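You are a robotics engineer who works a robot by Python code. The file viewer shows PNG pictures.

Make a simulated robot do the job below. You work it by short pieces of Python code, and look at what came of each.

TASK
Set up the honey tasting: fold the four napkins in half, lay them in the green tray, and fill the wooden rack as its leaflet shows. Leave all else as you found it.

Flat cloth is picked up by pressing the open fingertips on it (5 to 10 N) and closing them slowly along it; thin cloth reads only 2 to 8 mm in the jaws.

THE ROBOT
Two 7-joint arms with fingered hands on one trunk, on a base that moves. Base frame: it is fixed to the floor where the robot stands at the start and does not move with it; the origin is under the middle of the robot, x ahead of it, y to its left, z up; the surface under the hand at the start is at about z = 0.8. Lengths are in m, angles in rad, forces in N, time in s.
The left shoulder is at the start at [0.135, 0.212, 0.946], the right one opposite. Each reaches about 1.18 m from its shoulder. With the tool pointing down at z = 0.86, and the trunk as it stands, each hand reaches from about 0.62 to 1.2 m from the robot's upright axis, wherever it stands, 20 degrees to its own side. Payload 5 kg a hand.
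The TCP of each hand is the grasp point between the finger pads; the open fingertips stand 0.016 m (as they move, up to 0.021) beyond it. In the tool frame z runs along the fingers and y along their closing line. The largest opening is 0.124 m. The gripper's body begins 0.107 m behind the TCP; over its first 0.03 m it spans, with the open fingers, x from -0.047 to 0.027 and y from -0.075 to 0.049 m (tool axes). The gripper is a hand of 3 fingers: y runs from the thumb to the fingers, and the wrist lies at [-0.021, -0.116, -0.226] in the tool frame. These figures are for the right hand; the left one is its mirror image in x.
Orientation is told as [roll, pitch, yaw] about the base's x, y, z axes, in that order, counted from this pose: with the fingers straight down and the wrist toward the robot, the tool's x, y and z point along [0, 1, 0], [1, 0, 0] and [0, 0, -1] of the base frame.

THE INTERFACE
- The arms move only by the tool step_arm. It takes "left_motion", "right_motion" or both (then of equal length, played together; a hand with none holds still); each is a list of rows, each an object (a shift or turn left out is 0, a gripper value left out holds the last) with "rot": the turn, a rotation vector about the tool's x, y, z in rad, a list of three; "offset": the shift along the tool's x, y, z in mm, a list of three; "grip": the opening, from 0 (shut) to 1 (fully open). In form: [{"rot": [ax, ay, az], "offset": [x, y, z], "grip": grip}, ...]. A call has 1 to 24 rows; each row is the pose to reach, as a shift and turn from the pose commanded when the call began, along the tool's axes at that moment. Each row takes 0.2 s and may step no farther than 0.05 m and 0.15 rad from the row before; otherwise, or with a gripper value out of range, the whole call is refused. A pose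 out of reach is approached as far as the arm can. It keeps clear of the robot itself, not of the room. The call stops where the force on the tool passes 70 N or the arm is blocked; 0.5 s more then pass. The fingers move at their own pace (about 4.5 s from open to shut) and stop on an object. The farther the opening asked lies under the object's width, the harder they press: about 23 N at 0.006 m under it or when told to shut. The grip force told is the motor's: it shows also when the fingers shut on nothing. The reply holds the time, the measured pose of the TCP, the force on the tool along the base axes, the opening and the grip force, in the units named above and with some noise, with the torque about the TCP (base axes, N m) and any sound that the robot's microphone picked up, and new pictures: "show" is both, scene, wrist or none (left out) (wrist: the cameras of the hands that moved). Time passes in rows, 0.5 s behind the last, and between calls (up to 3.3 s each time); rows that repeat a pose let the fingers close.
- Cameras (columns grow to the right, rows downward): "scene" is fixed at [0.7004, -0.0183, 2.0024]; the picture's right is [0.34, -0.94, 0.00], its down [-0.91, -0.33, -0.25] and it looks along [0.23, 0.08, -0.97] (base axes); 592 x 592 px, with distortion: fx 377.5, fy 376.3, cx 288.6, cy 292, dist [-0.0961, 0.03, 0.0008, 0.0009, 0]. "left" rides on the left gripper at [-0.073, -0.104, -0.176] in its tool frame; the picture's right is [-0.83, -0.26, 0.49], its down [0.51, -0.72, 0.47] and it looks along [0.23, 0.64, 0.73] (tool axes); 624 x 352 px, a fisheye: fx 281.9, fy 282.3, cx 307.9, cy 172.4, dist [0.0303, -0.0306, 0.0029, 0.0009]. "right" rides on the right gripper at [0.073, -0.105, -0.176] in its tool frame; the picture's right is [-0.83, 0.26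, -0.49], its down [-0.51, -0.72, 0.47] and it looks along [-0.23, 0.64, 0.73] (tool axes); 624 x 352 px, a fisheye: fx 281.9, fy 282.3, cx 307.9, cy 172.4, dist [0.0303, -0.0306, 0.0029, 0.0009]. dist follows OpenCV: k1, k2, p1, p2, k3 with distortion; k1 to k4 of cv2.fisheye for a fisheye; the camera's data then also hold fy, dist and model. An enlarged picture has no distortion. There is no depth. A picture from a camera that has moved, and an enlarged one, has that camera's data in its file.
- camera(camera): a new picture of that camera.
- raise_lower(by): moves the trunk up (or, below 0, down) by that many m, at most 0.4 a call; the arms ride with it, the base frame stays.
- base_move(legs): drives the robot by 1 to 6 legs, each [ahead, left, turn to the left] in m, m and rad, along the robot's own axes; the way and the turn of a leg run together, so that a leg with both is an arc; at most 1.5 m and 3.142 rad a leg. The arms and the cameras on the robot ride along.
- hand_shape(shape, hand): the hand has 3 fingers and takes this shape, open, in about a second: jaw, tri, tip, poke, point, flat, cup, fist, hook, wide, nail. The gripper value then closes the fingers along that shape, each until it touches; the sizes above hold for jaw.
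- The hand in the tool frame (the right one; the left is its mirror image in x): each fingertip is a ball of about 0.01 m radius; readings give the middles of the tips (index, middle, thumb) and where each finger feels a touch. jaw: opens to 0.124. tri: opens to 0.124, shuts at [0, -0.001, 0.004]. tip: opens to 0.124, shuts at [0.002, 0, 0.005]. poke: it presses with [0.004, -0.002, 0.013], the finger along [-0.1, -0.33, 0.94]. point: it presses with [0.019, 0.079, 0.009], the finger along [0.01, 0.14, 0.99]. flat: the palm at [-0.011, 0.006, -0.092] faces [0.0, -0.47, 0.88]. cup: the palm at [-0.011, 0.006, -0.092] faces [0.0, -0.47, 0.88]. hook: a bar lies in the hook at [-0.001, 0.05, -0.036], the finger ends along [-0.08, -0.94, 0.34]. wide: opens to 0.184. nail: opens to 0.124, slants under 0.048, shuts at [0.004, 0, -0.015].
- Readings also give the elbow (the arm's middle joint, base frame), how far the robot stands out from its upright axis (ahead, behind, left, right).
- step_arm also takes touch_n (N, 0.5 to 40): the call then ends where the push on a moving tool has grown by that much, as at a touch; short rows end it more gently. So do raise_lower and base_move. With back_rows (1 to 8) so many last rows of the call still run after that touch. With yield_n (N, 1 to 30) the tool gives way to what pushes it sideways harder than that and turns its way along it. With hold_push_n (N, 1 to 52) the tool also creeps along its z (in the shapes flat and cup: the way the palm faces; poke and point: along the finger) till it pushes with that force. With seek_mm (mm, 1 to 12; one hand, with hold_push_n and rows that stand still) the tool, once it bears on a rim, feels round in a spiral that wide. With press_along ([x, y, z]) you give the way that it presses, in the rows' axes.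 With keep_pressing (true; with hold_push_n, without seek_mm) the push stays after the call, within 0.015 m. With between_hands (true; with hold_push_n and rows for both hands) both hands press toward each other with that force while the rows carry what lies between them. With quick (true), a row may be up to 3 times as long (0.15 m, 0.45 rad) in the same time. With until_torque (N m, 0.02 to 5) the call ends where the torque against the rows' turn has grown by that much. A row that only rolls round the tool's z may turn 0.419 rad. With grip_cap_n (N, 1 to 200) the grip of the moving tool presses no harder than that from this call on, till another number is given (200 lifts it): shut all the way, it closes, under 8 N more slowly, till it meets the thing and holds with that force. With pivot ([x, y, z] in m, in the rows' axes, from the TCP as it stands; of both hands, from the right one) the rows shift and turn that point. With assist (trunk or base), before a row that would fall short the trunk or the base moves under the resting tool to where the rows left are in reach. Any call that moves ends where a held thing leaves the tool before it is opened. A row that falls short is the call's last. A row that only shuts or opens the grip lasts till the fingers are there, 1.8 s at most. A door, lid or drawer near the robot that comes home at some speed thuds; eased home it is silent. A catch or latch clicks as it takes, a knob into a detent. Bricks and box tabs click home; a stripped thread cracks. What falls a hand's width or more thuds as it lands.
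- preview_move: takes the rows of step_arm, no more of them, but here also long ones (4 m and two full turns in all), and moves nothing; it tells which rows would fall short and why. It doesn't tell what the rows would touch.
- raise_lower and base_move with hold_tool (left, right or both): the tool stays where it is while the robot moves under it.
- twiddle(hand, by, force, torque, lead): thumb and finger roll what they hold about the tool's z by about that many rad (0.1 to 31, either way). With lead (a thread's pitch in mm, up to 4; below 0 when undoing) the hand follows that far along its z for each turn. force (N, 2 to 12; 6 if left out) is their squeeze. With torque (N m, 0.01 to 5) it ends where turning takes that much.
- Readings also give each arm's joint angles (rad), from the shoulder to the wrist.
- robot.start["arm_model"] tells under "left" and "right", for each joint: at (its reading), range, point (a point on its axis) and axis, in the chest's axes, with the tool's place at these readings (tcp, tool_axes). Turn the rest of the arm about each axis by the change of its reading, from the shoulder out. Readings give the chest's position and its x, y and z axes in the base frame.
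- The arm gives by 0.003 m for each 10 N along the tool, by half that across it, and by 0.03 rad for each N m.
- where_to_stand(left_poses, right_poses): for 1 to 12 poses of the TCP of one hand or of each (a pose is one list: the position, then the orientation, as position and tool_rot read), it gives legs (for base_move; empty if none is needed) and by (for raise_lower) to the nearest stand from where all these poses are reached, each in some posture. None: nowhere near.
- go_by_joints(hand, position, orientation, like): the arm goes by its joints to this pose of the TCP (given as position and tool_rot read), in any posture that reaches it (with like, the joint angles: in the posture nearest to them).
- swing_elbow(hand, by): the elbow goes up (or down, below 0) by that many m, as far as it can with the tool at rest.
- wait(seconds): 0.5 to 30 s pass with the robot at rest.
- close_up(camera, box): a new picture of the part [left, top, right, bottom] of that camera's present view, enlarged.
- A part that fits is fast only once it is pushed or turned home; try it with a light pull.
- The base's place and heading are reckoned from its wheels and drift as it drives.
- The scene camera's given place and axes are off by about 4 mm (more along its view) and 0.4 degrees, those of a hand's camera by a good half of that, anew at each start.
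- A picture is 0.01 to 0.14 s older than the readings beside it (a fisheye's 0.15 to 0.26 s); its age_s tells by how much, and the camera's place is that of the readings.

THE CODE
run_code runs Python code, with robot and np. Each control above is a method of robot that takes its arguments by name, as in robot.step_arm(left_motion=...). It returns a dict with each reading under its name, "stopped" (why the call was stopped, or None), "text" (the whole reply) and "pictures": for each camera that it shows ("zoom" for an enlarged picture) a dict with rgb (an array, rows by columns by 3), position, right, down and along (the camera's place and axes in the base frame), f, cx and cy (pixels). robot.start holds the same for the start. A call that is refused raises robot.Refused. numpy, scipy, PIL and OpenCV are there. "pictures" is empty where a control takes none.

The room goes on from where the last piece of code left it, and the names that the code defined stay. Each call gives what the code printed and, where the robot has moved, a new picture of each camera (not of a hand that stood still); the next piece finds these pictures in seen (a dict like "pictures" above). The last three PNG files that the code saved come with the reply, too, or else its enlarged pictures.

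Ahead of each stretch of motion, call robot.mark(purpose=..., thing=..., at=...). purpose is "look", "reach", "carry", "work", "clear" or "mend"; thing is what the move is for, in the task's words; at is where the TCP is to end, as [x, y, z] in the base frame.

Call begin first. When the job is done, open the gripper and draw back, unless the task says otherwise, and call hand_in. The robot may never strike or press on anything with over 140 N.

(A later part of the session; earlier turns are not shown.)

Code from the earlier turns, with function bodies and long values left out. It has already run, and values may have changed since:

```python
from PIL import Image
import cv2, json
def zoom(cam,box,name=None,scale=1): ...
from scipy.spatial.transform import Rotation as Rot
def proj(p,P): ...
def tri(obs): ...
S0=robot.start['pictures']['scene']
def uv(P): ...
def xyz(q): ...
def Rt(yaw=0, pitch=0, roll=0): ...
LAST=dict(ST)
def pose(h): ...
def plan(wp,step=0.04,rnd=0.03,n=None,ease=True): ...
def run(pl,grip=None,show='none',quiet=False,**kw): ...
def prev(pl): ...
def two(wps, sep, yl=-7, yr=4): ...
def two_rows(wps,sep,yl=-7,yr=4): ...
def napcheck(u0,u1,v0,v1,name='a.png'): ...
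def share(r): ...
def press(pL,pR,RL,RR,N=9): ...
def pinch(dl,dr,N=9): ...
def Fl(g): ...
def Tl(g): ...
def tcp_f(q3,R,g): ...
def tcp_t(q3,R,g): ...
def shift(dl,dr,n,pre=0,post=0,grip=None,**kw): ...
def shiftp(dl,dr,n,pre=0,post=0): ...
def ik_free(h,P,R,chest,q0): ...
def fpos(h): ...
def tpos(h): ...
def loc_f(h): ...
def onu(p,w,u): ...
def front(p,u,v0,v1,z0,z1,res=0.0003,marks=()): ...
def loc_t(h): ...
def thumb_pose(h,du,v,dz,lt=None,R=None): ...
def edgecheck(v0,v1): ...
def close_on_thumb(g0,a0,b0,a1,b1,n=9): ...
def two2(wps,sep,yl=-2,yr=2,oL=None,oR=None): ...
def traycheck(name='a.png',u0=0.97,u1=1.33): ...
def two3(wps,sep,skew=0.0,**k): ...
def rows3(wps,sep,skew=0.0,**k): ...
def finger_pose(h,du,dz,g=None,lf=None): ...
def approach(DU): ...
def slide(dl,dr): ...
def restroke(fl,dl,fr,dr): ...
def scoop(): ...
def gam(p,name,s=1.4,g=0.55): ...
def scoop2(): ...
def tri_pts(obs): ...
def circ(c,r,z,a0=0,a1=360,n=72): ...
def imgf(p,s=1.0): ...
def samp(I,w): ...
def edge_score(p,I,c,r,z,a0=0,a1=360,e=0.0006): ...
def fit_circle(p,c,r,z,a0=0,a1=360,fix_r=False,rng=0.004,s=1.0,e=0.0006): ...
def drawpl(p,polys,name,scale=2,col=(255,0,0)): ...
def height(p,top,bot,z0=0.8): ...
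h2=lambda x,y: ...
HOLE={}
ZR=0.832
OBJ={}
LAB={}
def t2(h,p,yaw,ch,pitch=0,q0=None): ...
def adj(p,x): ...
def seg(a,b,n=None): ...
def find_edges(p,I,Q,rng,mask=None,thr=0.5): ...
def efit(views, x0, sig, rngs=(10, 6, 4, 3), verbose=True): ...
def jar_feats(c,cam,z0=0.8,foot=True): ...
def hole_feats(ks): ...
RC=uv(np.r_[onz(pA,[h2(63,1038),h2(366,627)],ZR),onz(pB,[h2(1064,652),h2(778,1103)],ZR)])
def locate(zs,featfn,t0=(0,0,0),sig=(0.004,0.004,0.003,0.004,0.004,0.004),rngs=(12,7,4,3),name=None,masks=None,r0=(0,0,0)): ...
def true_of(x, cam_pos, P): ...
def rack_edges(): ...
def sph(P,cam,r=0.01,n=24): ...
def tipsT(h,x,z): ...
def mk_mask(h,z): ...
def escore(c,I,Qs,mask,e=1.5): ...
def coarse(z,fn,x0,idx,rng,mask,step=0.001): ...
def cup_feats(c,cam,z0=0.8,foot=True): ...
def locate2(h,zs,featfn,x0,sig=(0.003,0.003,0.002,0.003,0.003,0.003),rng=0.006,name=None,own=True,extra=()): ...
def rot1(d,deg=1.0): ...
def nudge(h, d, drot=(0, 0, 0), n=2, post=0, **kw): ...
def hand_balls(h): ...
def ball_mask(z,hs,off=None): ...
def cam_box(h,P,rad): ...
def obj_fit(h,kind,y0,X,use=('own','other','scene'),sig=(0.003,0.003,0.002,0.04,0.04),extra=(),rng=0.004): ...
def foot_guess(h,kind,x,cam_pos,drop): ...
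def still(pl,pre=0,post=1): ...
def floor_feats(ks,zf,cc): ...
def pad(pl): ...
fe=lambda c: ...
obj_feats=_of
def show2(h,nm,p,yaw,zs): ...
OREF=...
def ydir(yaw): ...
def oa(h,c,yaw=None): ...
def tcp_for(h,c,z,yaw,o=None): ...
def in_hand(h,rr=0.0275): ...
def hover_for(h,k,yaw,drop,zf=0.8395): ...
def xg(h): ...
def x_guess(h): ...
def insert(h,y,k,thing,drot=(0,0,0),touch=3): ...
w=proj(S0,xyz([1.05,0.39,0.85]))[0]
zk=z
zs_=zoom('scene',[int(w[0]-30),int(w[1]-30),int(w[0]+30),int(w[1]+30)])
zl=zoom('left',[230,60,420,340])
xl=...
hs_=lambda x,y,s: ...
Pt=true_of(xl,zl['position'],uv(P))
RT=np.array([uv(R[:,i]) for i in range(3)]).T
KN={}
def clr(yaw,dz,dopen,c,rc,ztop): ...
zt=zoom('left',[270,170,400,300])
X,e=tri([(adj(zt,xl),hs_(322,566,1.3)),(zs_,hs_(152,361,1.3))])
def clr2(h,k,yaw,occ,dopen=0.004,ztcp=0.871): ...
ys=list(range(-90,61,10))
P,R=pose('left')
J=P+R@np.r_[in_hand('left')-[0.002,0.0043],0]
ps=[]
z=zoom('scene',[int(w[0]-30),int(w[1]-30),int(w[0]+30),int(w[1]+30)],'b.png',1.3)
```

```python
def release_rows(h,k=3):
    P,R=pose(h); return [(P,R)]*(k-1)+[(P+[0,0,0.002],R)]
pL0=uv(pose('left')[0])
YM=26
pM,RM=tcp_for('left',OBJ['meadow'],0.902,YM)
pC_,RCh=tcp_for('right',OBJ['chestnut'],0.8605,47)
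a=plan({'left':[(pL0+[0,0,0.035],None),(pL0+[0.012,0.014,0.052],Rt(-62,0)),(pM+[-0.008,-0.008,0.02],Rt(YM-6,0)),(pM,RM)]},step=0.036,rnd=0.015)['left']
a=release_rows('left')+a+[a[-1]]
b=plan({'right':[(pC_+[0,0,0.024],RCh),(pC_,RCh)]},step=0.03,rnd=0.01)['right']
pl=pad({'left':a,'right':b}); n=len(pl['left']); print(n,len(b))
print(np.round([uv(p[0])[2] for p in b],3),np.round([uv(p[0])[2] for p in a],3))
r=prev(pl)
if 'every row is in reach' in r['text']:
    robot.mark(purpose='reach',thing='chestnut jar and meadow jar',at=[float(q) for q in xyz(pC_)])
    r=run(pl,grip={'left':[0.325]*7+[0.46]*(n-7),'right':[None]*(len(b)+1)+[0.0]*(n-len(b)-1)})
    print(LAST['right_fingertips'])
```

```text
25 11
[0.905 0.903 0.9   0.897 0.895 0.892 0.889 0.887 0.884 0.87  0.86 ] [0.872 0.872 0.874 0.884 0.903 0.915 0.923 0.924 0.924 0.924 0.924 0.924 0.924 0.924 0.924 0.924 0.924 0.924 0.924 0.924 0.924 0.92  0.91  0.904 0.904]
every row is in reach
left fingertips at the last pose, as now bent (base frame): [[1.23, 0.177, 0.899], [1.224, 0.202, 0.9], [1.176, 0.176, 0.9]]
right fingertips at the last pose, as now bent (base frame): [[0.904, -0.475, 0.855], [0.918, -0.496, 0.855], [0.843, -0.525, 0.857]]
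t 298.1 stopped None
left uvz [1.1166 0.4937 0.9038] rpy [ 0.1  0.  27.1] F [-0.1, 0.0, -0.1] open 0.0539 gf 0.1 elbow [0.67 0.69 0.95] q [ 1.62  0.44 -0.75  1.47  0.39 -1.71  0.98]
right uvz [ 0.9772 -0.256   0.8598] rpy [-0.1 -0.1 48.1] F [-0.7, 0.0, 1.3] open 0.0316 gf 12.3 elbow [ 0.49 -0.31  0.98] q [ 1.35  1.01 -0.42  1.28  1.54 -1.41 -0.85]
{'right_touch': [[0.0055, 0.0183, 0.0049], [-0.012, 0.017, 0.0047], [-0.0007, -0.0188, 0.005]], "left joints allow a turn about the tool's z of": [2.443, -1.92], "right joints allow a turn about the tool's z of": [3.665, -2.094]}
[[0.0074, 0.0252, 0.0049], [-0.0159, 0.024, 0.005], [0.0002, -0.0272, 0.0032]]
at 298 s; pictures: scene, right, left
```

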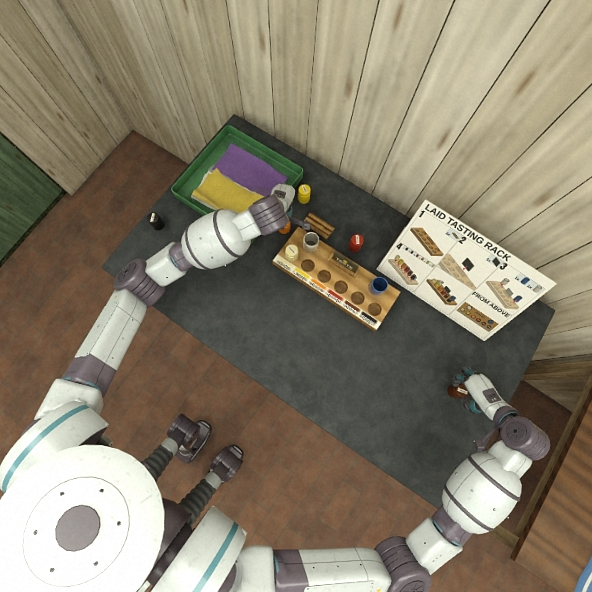

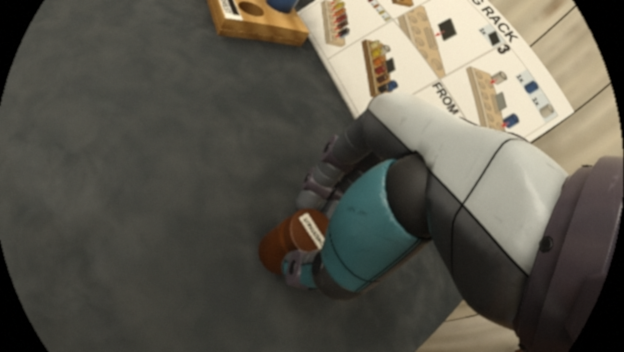

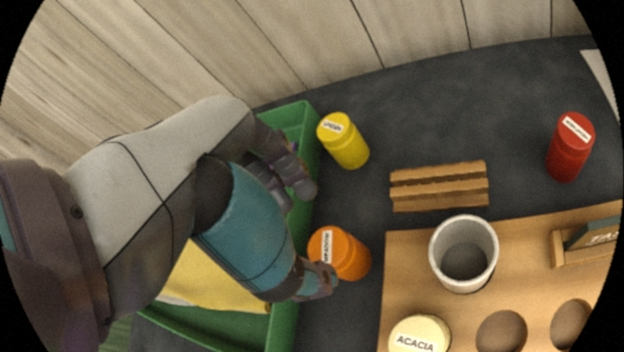

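```python
zl=zoom('left',[280,100,540,352])
xl=locate2('left',zl,lambda c:jar_feats(OBJ['meadow'],c)+jar_feats(OBJ['linden'],c)+hole_feats([1])+[seg(RC[0],RC[1]),seg(RC[1],RC[1]+[0,-0.04,0])],x_guess('left'),name='a.png')
print(in_hand('right'))
zr=zoom('right',[230,180,370,320],'b.png',1.2)
```

```text
n 264 median px 0.33 inl 0.95
left dt [ -5.6 -10.6  -2. ] dr [ 0.08  0.47 -0.21] arm-scene at tcp [ 6.7 10.6  2.4]
[-0.003   0.0004]
at 298 s; pictures: a.png, b.png
```

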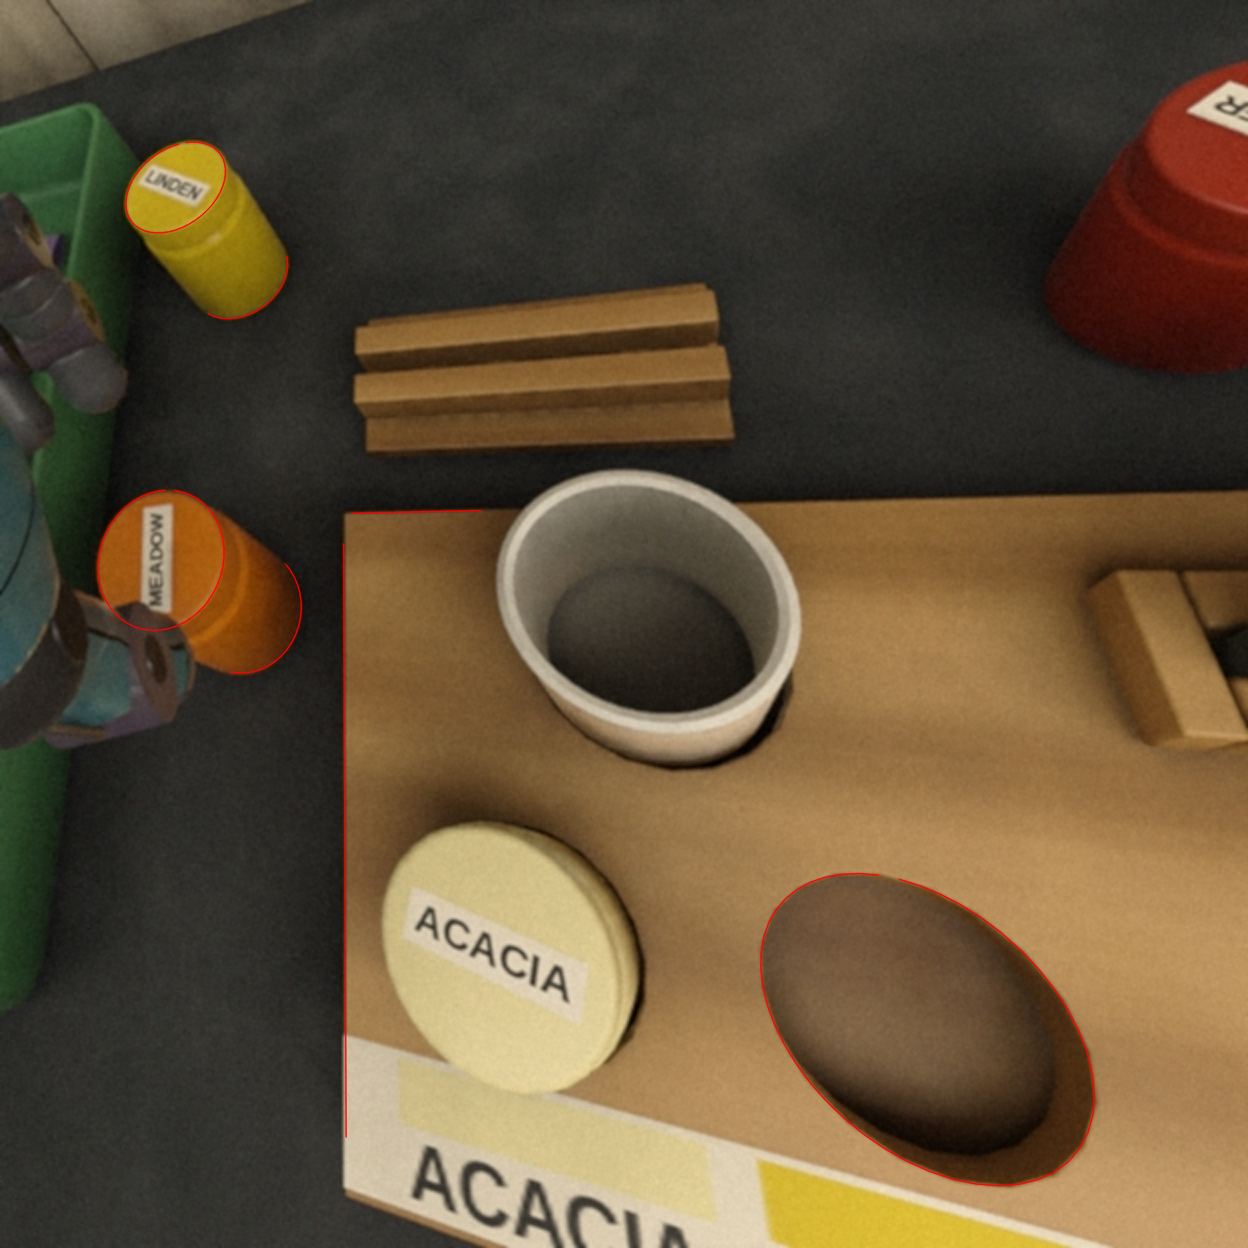

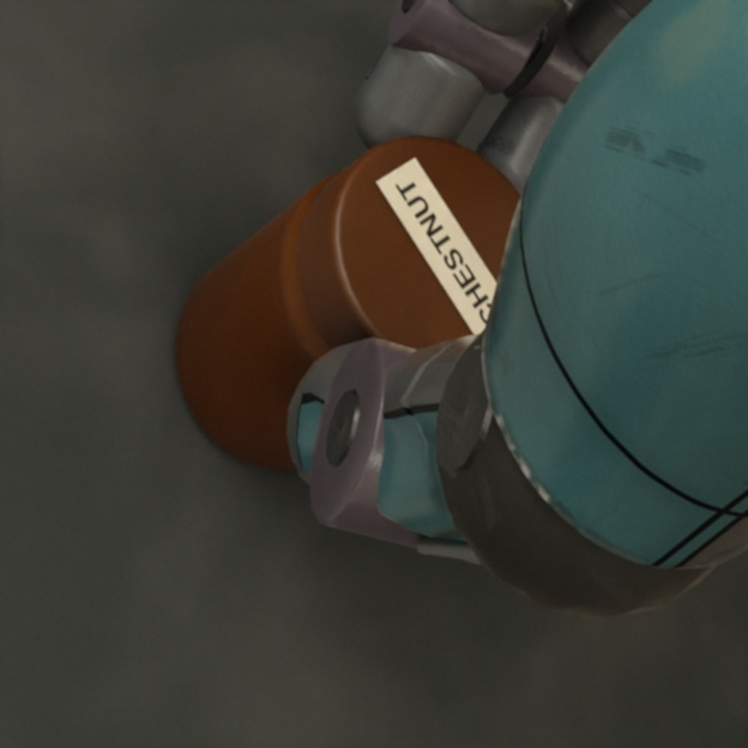

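```python
OREF['left'].append(((1.109,0.485),26,(0.0067,0.0106,0.0022)))
pM,RM=tcp_for('left',OBJ['meadow'],0.8595,YM)
pR0=uv(pose('right')[0]); pH4,RH4=hover_for('right',4,34,0.057)
b=plan({'left':[(pM+[0,0,0.02],RM),(pM,RM)]},step=0.012,rnd=0.01)['left']
a=plan({'right':[(pR0+[0,0.004,0.04],None),(pR0+[0.008,0.07,0.07],Rt(45,0)),(pH4+[-0.012,-0.035,0.034],RH4),(pH4+[0,0,0.018],RH4),(pH4,RH4)]},step=0.036,rnd=0.018)['right']
a=a+[a[-1]]
pl=pad({'left':b,'right':a}); n=len(pl['left']); print(n,len(b))
r=prev(pl)
if 'every row is in reach' in r['text']:
    robot.mark(purpose='carry',thing='chestnut jar',at=[float(q) for q in xyz(pH4)])
    r=run(pl,grip={'left':[None]*(len(b)+1)+[0.0]*(n-len(b)-1),'right':None})
    print(LAST['left_fingertips'])
    zr=zoom('right',[90,90,340,340])
    xr=locate2('right',zr,lambda c:hole_feats([1,2,3,5])+[seg(RC[3],RC[0]),seg(RC[2],RC[3])],x_guess('right'),name='a.png')
    y0=foot_guess('right','jar',xr,zr['position'],0.057)
    yj=obj_fit('right','jar',y0,{'left':xl,'right':xr},use=('own','scene'),extra=hole_feats([4]))
    print('to go mm',np.round((np.r_[HOLE[4][:2],ZR]-yj[:3])*1000,1))
```

```text
18 5
every row is in reach
left fingertips at the last pose, as now bent (base frame): [[1.244, 0.18, 0.856], [1.239, 0.205, 0.856], [1.167, 0.173, 0.858]]
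right fingertips at the last pose, as now bent (base frame): [[1.066, -0.104, 0.89], [1.073, -0.127, 0.89], [1.02, -0.129, 0.892]]
t 302.0 stopped None
left uvz [1.1156 0.4914 0.8613] rpy [ 0.1  0.  26.9] F [-0.2, -0.5, 0.5] open 0.031 gf 8.9 elbow [0.66 0.69 0.93] q [ 1.57  0.44 -0.76  1.46  0.37 -1.66  0.99]
right uvz [1.0399 0.1591 0.8952] rpy [ 0.2  0.1 35. ] F [0.1, -0.4, -1.1] open 0.0313 gf 12.2 elbow [ 0.63 -0.16  0.94] q [ 1.54  0.59 -0.71  1.63  1.   -1.39  0.08]
{'left_touch': [[-0.006, 0.0174, 0.0047], [0.0127, 0.016, 0.0052], [0.0014, -0.0211, 0.0042]], 'right_touch': [[0.0048, 0.0183, 0.0054], [-0.0113, 0.0171, 0.0054], [-0.0019, -0.0191, 0.0043]], "left joints allow a turn about the tool's z of": [2.443, -0.698], "right joints allow a turn about the tool's z of": [2.967, -2.967]}
[[-0.0096, 0.0231, 0.0052], [0.0158, 0.0232, 0.0043], [0.0, -0.0294, 0.0027]]
n 379 median px 0.07 inl 1.00
right dt [-8.4 -8.7 -0.8] dr [ 0.27 -0.78 -1.06] arm-scene at tcp [ 6.  10.2 -0.9]
n 137 median px 0.93 inl 0.53
foot mm [1029.8  147.   847.3] lean deg [-0.9 -0.6]
to go mm [  5.   -1.5 -15.3]
at 302 s; pictures: scene, right, left, a.png, c.png
```

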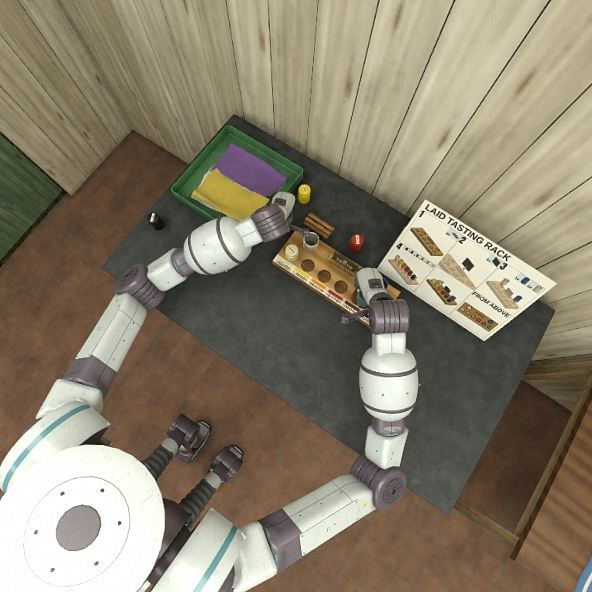

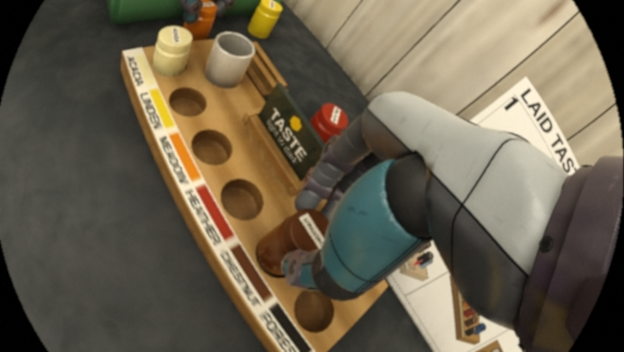

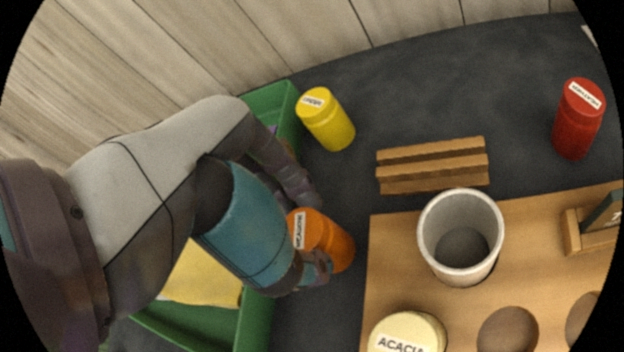

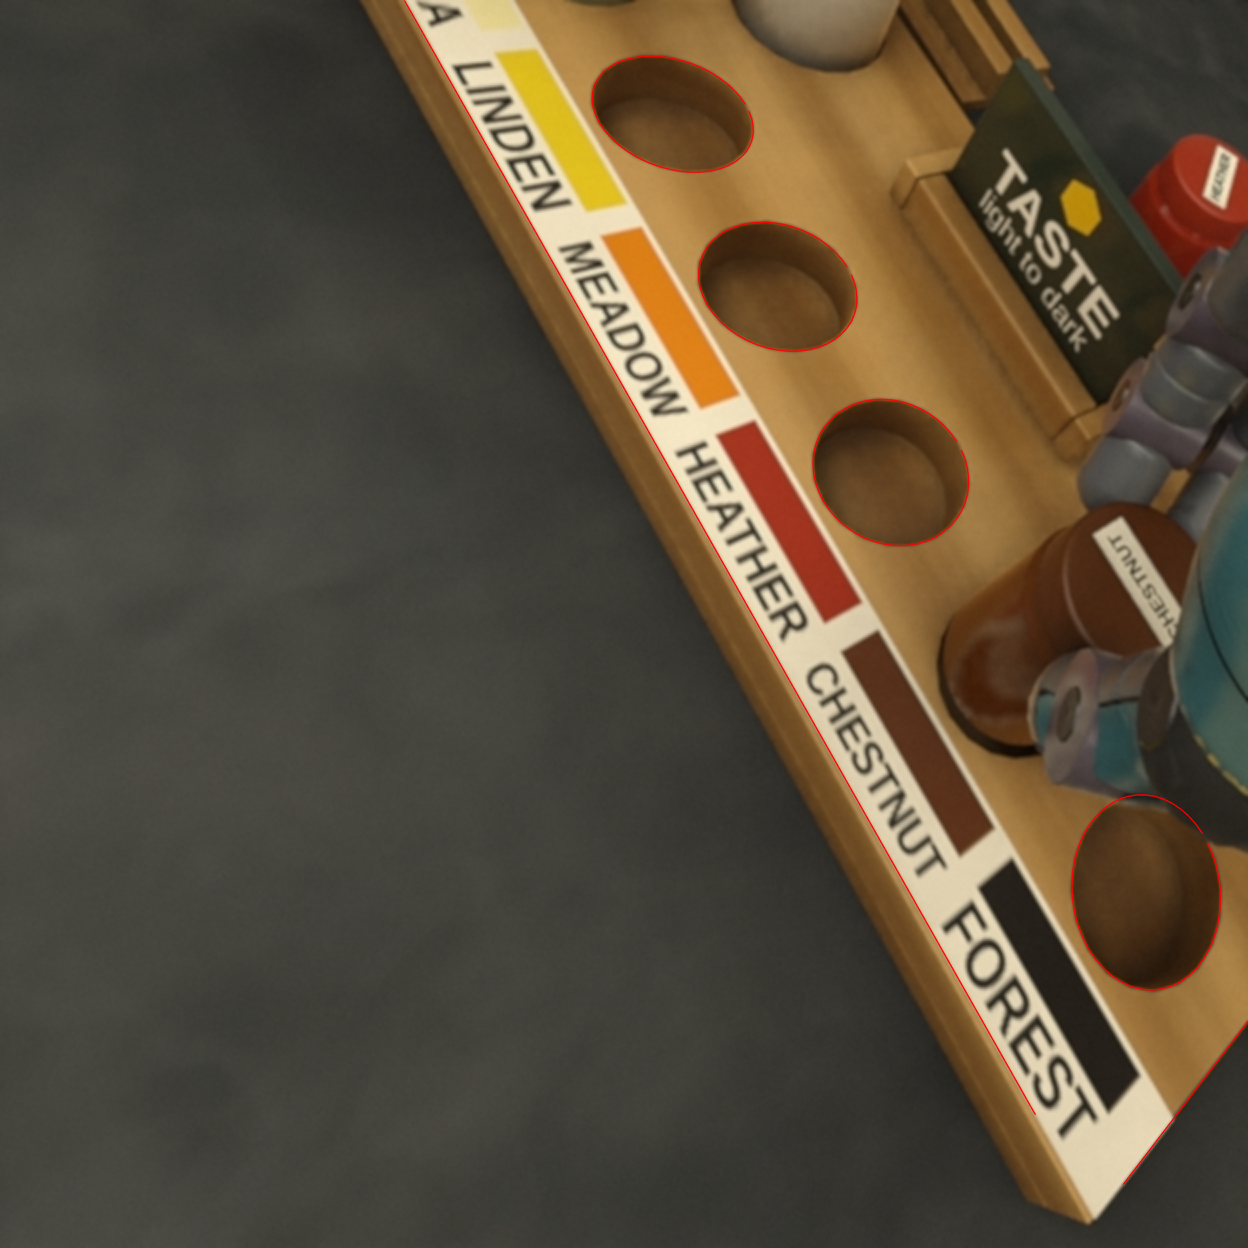

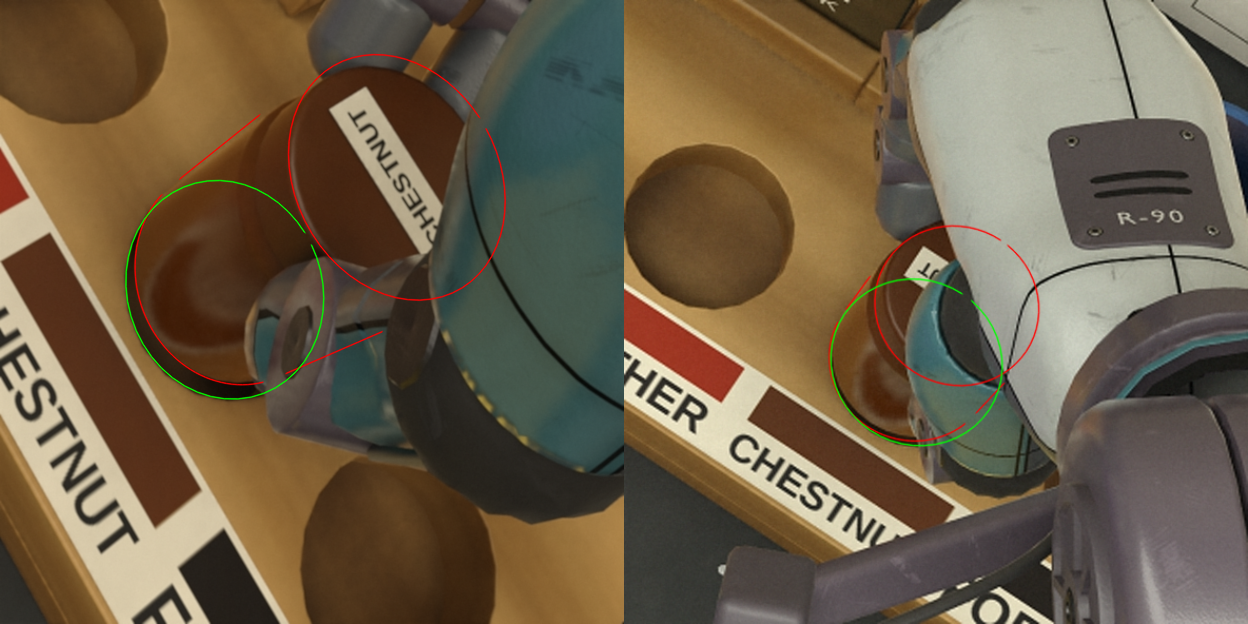

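```python
def obj_fit(h,kind,y0,X,use=('own','other','scene'),sig=(0.003,0.003,0.0003,0.02,0.02),extra=(),rng=0.004,rngs=(6,4,3,3)):
    o='left' if h=='right' else 'right'; views=[]; C=xyz(np.array(y0[:3])+[0,0,0.028])
    for k in use:
        if k=='scene':
            w=proj(S0,C)[0]; z=zoom('scene',[int(w[0]-25),int(w[1]-25),int(w[0]+25),int(w[1]+25)]); m=ball_mask(z,[h,o],True); c=z
        else:
            hh=h if k=='own' else o; b=cam_box(hh,C,0.052)
            if b is None: continue
            z=zoom(hh,b); c=adj(z,X[hh])
            if k=='own': m=mk_mask(h,z)
            else:
                m1=mk_mask(o,z); m2=ball_mask(c,[h],True); m=lambda p,w,m1=m1,m2=m2:m1(p,w)&m2(p,w)
        views.append((c,(lambda y,c=c:(c,obj_feats(kind,y,uv(c['position'])))),m))
    y=coarse(views[0][0],views[0][1],y0,(0,1),rng,views[0][2],step=0.0004) if rng else np.array(y0)
    y=efit(views,y,sig,rngs)
    print('foot mm',np.round(y[:3]*1000,1),'lean deg',np.round(np.degrees(y[3:]),1))
    ims=[]
    for c,fn,m in views:
        im=drawpl(c,fn(y)[1],None,1)
        for Q in extra:
            w=proj(c,xyz(Q)); cv2.polylines(im,[np.round(w*16).astype(np.int32)],False,(0,255,0),1,cv2.LINE_AA,4)
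        ims.append(cv2.resize(im,(624,624)))
    Image.fromarray(np.hstack(ims)).save('c.png')
    return y
print(y0)
yj=obj_fit('right','jar',y0,{'left':xl,'right':xr},use=('own','scene'),extra=hole_feats([4]),sig=(0.003,0.003,0.0002,0.02,0.02))
print('to go mm',np.round((np.r_[HOLE[4][:2],ZR]-yj[:3])*1000,1))
```

```text
[1.036  0.1466 0.8391 0.     0.    ]
n 144 median px 0.56 inl 0.62
foot mm [1033.3  147.   839.1] lean deg [ 0.3 -1.2]
to go mm [ 1.5 -1.5 -7.1]
at 302 s; pictures: c.png
```

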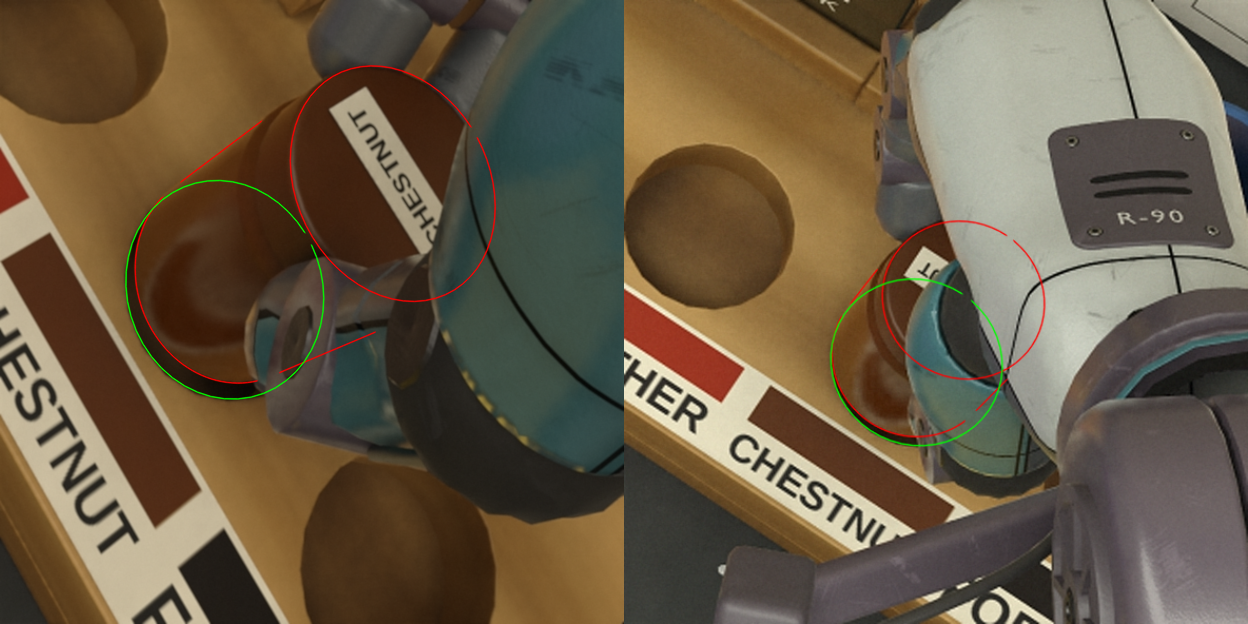

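```python
OREF['right'].append(((1.035,0.145),34,(0.006,0.0102,-0.0009)))
r=insert('right',yj,4,'chestnut jar',touch=4)
z=zoom('right',[220,170,350,300],'a.png',1.3)
```

```text
t 304.2 stopped stopped in row 8 (right hand): the force on the tool changed by as much as was asked; the commanded pose now lies on the row's line, as far along as the tool got
right uvz [1.0415 0.1574 0.8712] rpy [ 0.2  0.2 34.6] F [-0.5, -0.1, -0.5] open 0.0313 gf 11.7 elbow [ 0.62 -0.16  0.93] q [ 1.52  0.6  -0.73  1.62  0.99 -1.36  0.08]
{'left_touch': [[-0.005, 0.0165, 0.0052], [0.0133, 0.0163, 0.0046], [0.0012, -0.0207, 0.0045]], 'right_touch': [[0.005, 0.0184, 0.0047], [-0.0121, 0.0161, 0.0048], [0.0003, -0.0191, 0.0035]], "right joints allow a turn about the tool's z of": [1.396, -2.967], 'stopped in row 8 (right hand)': "the force on the tool changed by as much as was asked; the commanded pose now lies on the row's line, as far along as the tool got"}
sank 24.0 of 25.1 mm
at 304 s; pictures: scene, right, a.png
```

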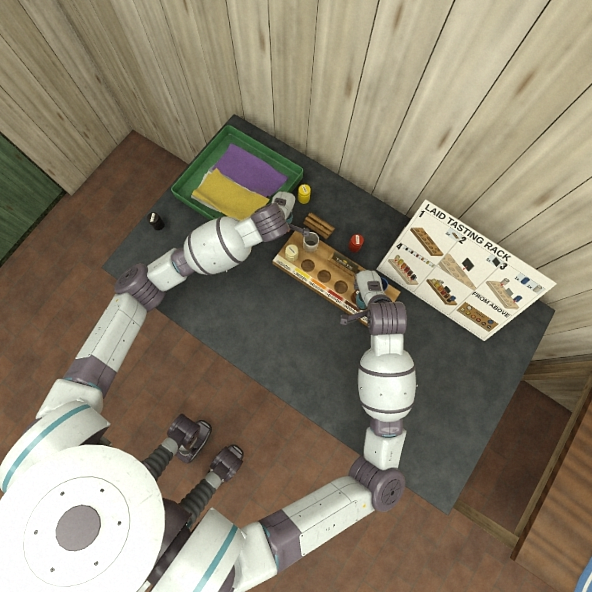

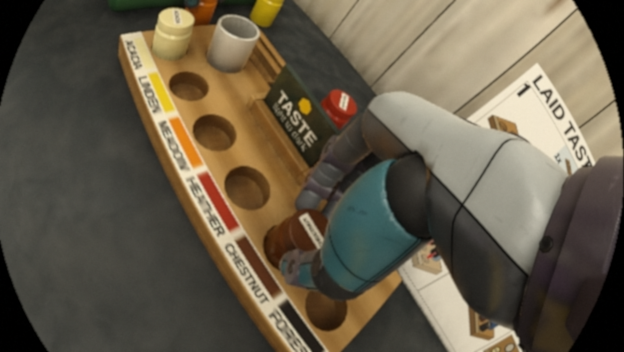

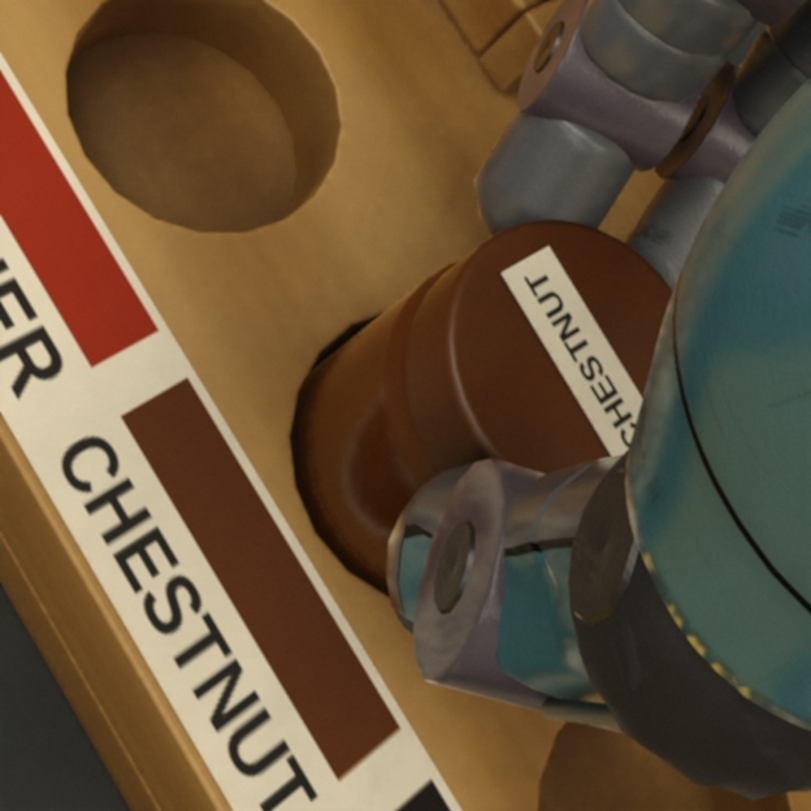

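```python
pL0=uv(pose('left')[0]); pR0=uv(pose('right')[0])
pH2,RH2=hover_for('left',2,YM+LAB['meadow'],0.0567)
a=plan({'left':[(pL0+[0,0,0.05],None),(pL0+[-0.008,-0.02,0.098],Rt(12,0)),(pH2+[0.002,0.035,0.062],Rt(-62,0)),(pH2+[0,0,0.028],RH2),(pH2,RH2)]},step=0.038,rnd=0.02)['left']
b=plan({'right':[(pR0+[0,0,0.04],None),(pR0+[0.01,-0.03,0.064],Rt(28,0)),([1.075,0.055,0.94],Rt(8,0))]},step=0.03,rnd=0.02)['right']
pl=pad({'left':a+[a[-1]],'right':release_rows('right')+b}); n=len(pl['left']); print(n,len(b))
r=prev(pl)
if 'every row is in reach' in r['text']:
    robot.mark(purpose='carry',thing='meadow jar',at=[float(q) for q in xyz(pH2)])
    r=run(pl,grip={'left':None,'right':[0.335]*7+[0.46]*(n-7)})
    zl=zoom('left',[200,60,420,352])
    def seated(k,c): return [circ(HOLE[k],0.0198,0.8762,n=40)]
    xl=locate2('left',zl,lambda c:hole_feats([1,3])+[seg(RC[3],RC[0]),seg(RC[2],RC[3])]+cup_feats(HOLE['R'],c,0.8148,False),x_guess('left'),name='a.png')
    zr=zoom('right',[60,20,330,290])
    xr=locate2('right',zr,lambda c:hole_feats([3,5])+[seg(RC[3],RC[0]),seg(RC[2],RC[3])]+jar_feats(OBJ['heather'],c),x_guess('right'),name='b.png')
    y0=foot_guess('left','jar',xl,zl['position'],0.0567)
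    yj=obj_fit('left','jar',y0,{'left':xl,'right':xr},extra=hole_feats([2]),sig=(0.003,0.003,0.0006,0.02,0.02))
    print('to go mm',np.round((np.r_[HOLE[2][:2],ZR]-yj[:3])*1000,1))
```

```text
22 8
every row is in reach
left fingertips at the last pose, as now bent (base frame): [[1.069, -0.026, 0.893], [1.093, -0.024, 0.893], [1.073, 0.026, 0.895]]
right fingertips at the last pose, as now bent (base frame): [[1.077, -0.224, 0.935], [1.073, -0.248, 0.936], [1.024, -0.225, 0.937]]
t 309.0 stopped None
left uvz [1.0386 0.2799 0.8982] rpy [  0.   -0.1 -69.3] F [0.0, -0.2, -0.7] open 0.0304 gf 12.4 elbow [0.69 0.64 0.95] q [ 1.63  0.32 -0.75  1.4   1.2  -1.45 -0.45]
right uvz [1.0756 0.0548 0.9395] rpy [-0.1 -0.1  8.1] F [-0.5, -0.4, -0.4] open 0.0551 gf 0.2 elbow [ 0.62 -0.19  0.97] q [ 1.59  0.65 -0.67  1.61  0.81 -1.49  0.42]
{'left_touch': [[-0.0054, 0.0174, 0.0048], [0.0114, 0.0149, 0.0053], [0.0009, -0.0209, 0.004]], "left joints allow a turn about the tool's z of": [2.269, -3.491], "right joints allow a turn about the tool's z of": [2.967, -2.269]}
n 400 median px 0.20 inl 0.92
left dt [-8.7 -5.7 -0.2] dr [ 0.58  0.46 -0.33] arm-scene at tcp [10.5  4.5  1.8]
n 363 median px 0.21 inl 0.92
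right dt [ -4.7 -11.1   1.4] dr [ 0.42  0.27 -1.05] arm-scene at tcp [ 6.6 11.8 -0.4]
n 234 median px 0.74 inl 0.70
foot mm [1033.7  277.1  838.4] lean deg [ 0.  -0.8]
to go mm [ 0.7 -3.8 -6.4]
at 309 s; pictures: scene, right, left, a.png, b.png, c.png
```

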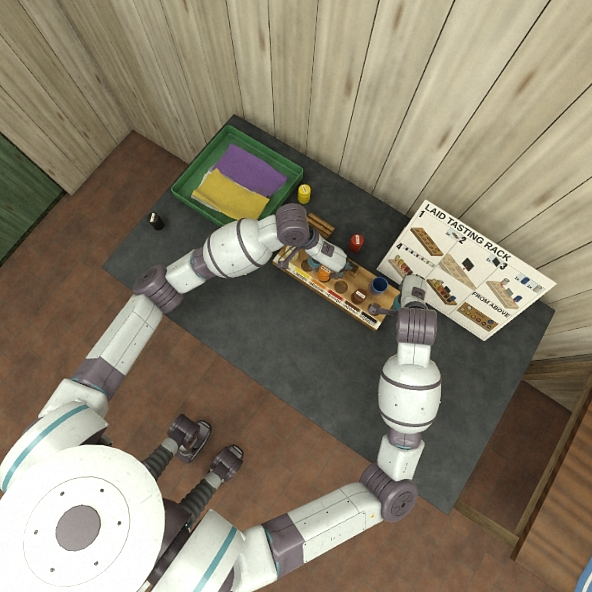

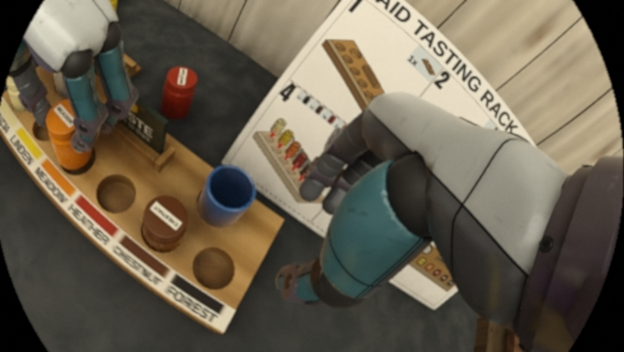

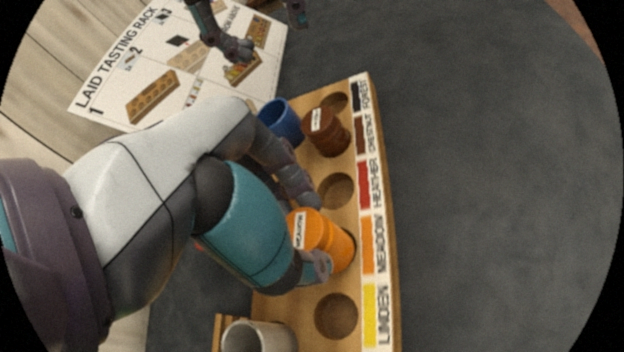

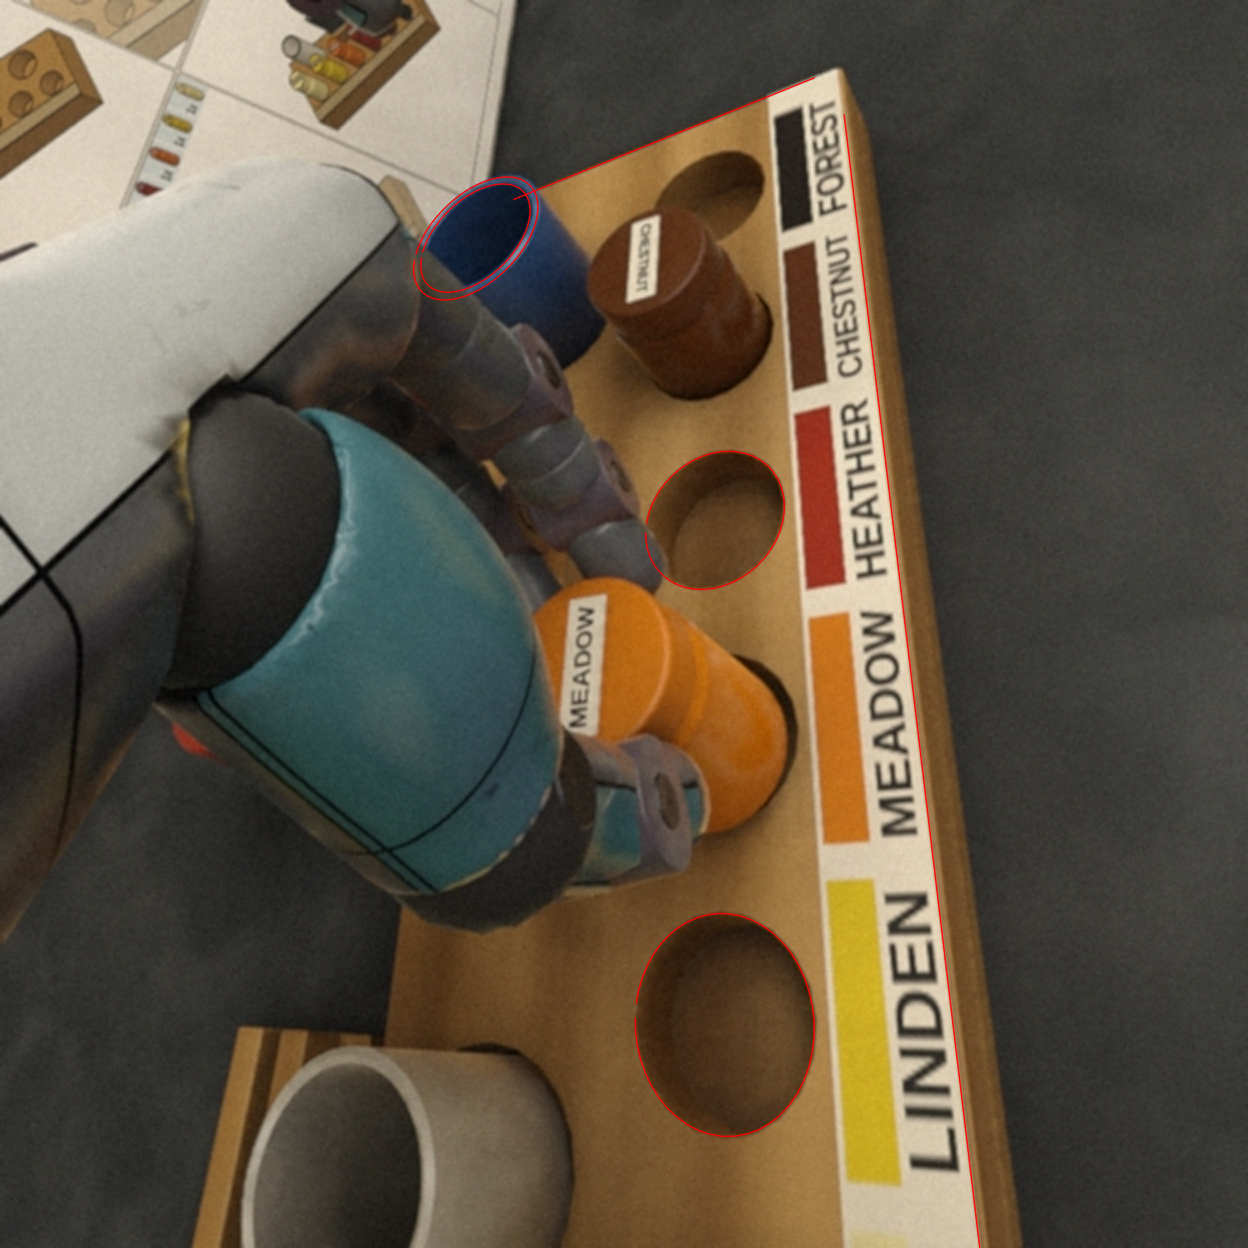

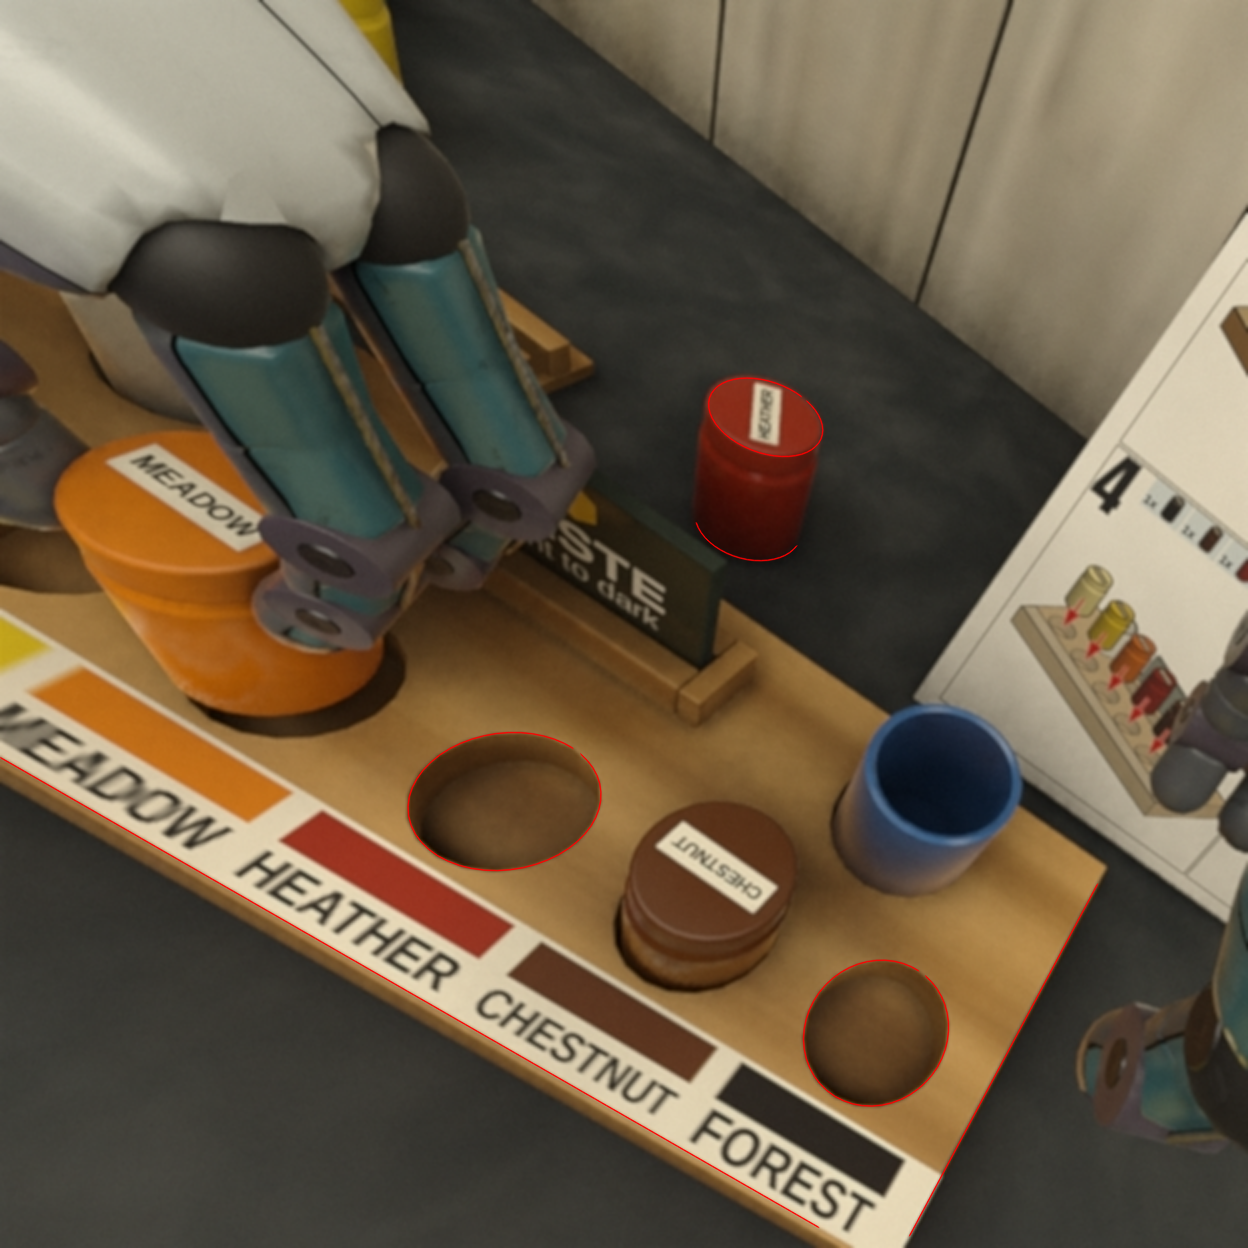

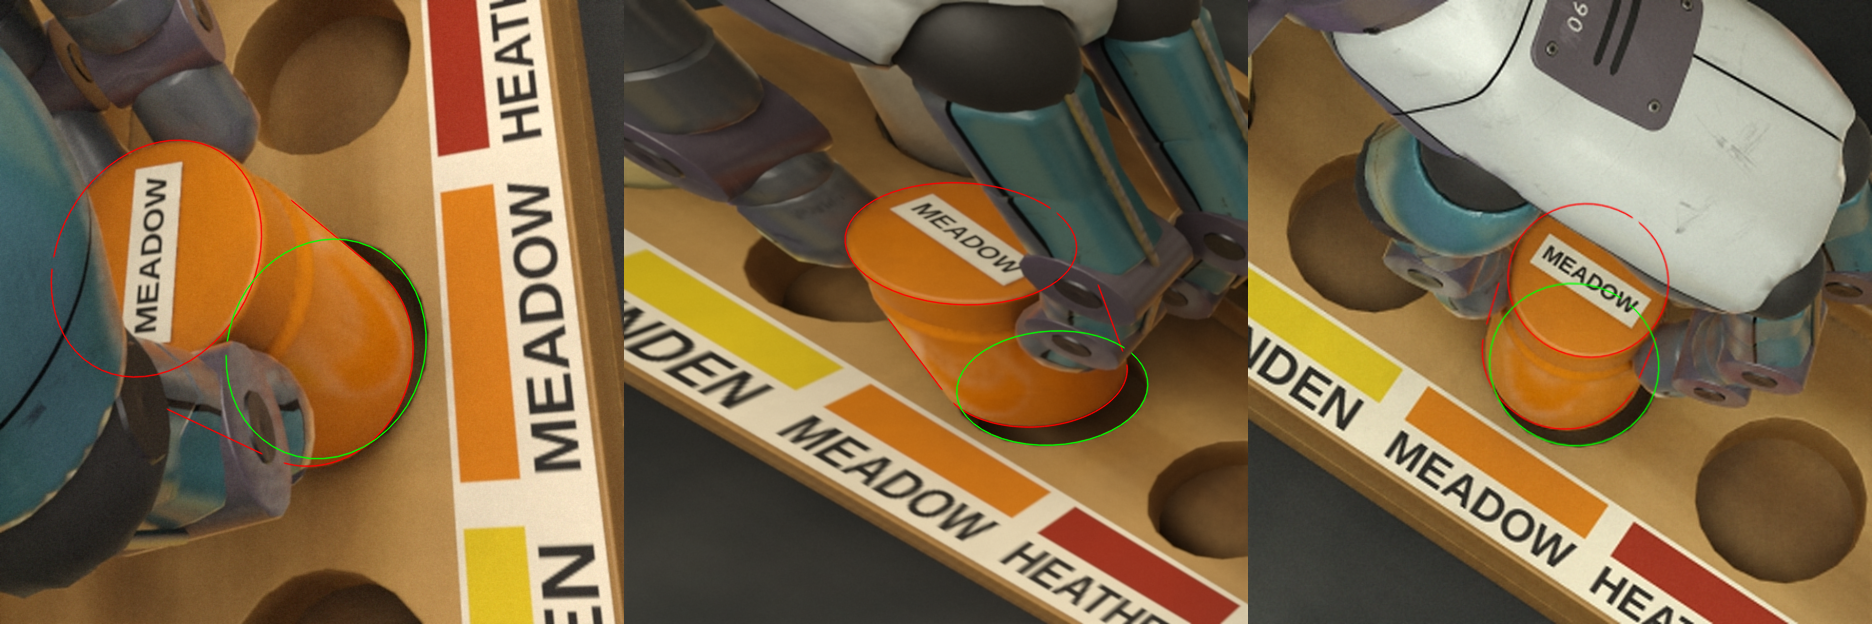

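```python
OREF['left'].append(((1.034,0.273),-70,(0.0105,0.0045,0.0018)))
r=insert('left',yj,2,'meadow jar',touch=4)
z=zoom('left',[270,170,400,300],'a.png',1.3)
```

```text
t 311.1 stopped stopped in row 8 (left hand): the force on the tool changed by as much as was asked; the commanded pose now lies on the row's line, as far along as the tool got
left uvz [1.0384 0.2758 0.8731] rpy [  0.1  -0.1 -69.3] F [-0.3, -0.1, 0.6] open 0.0302 gf 11.6 elbow [0.68 0.63 0.93] q [ 1.61  0.31 -0.76  1.39  1.19 -1.42 -0.47]
{'left_touch': [[-0.0049, 0.0168, 0.0048], [0.0131, 0.0161, 0.0051], [0.002, -0.0211, 0.0048]], "left joints allow a turn about the tool's z of": [2.269, -1.92], 'stopped in row 8 (left hand)': "the force on the tool changed by as much as was asked; the commanded pose now lies on the row's line, as far along as the tool got"}
sank 25.1 of 24.4 mm
at 311 s; pictures: scene, left, a.png
```

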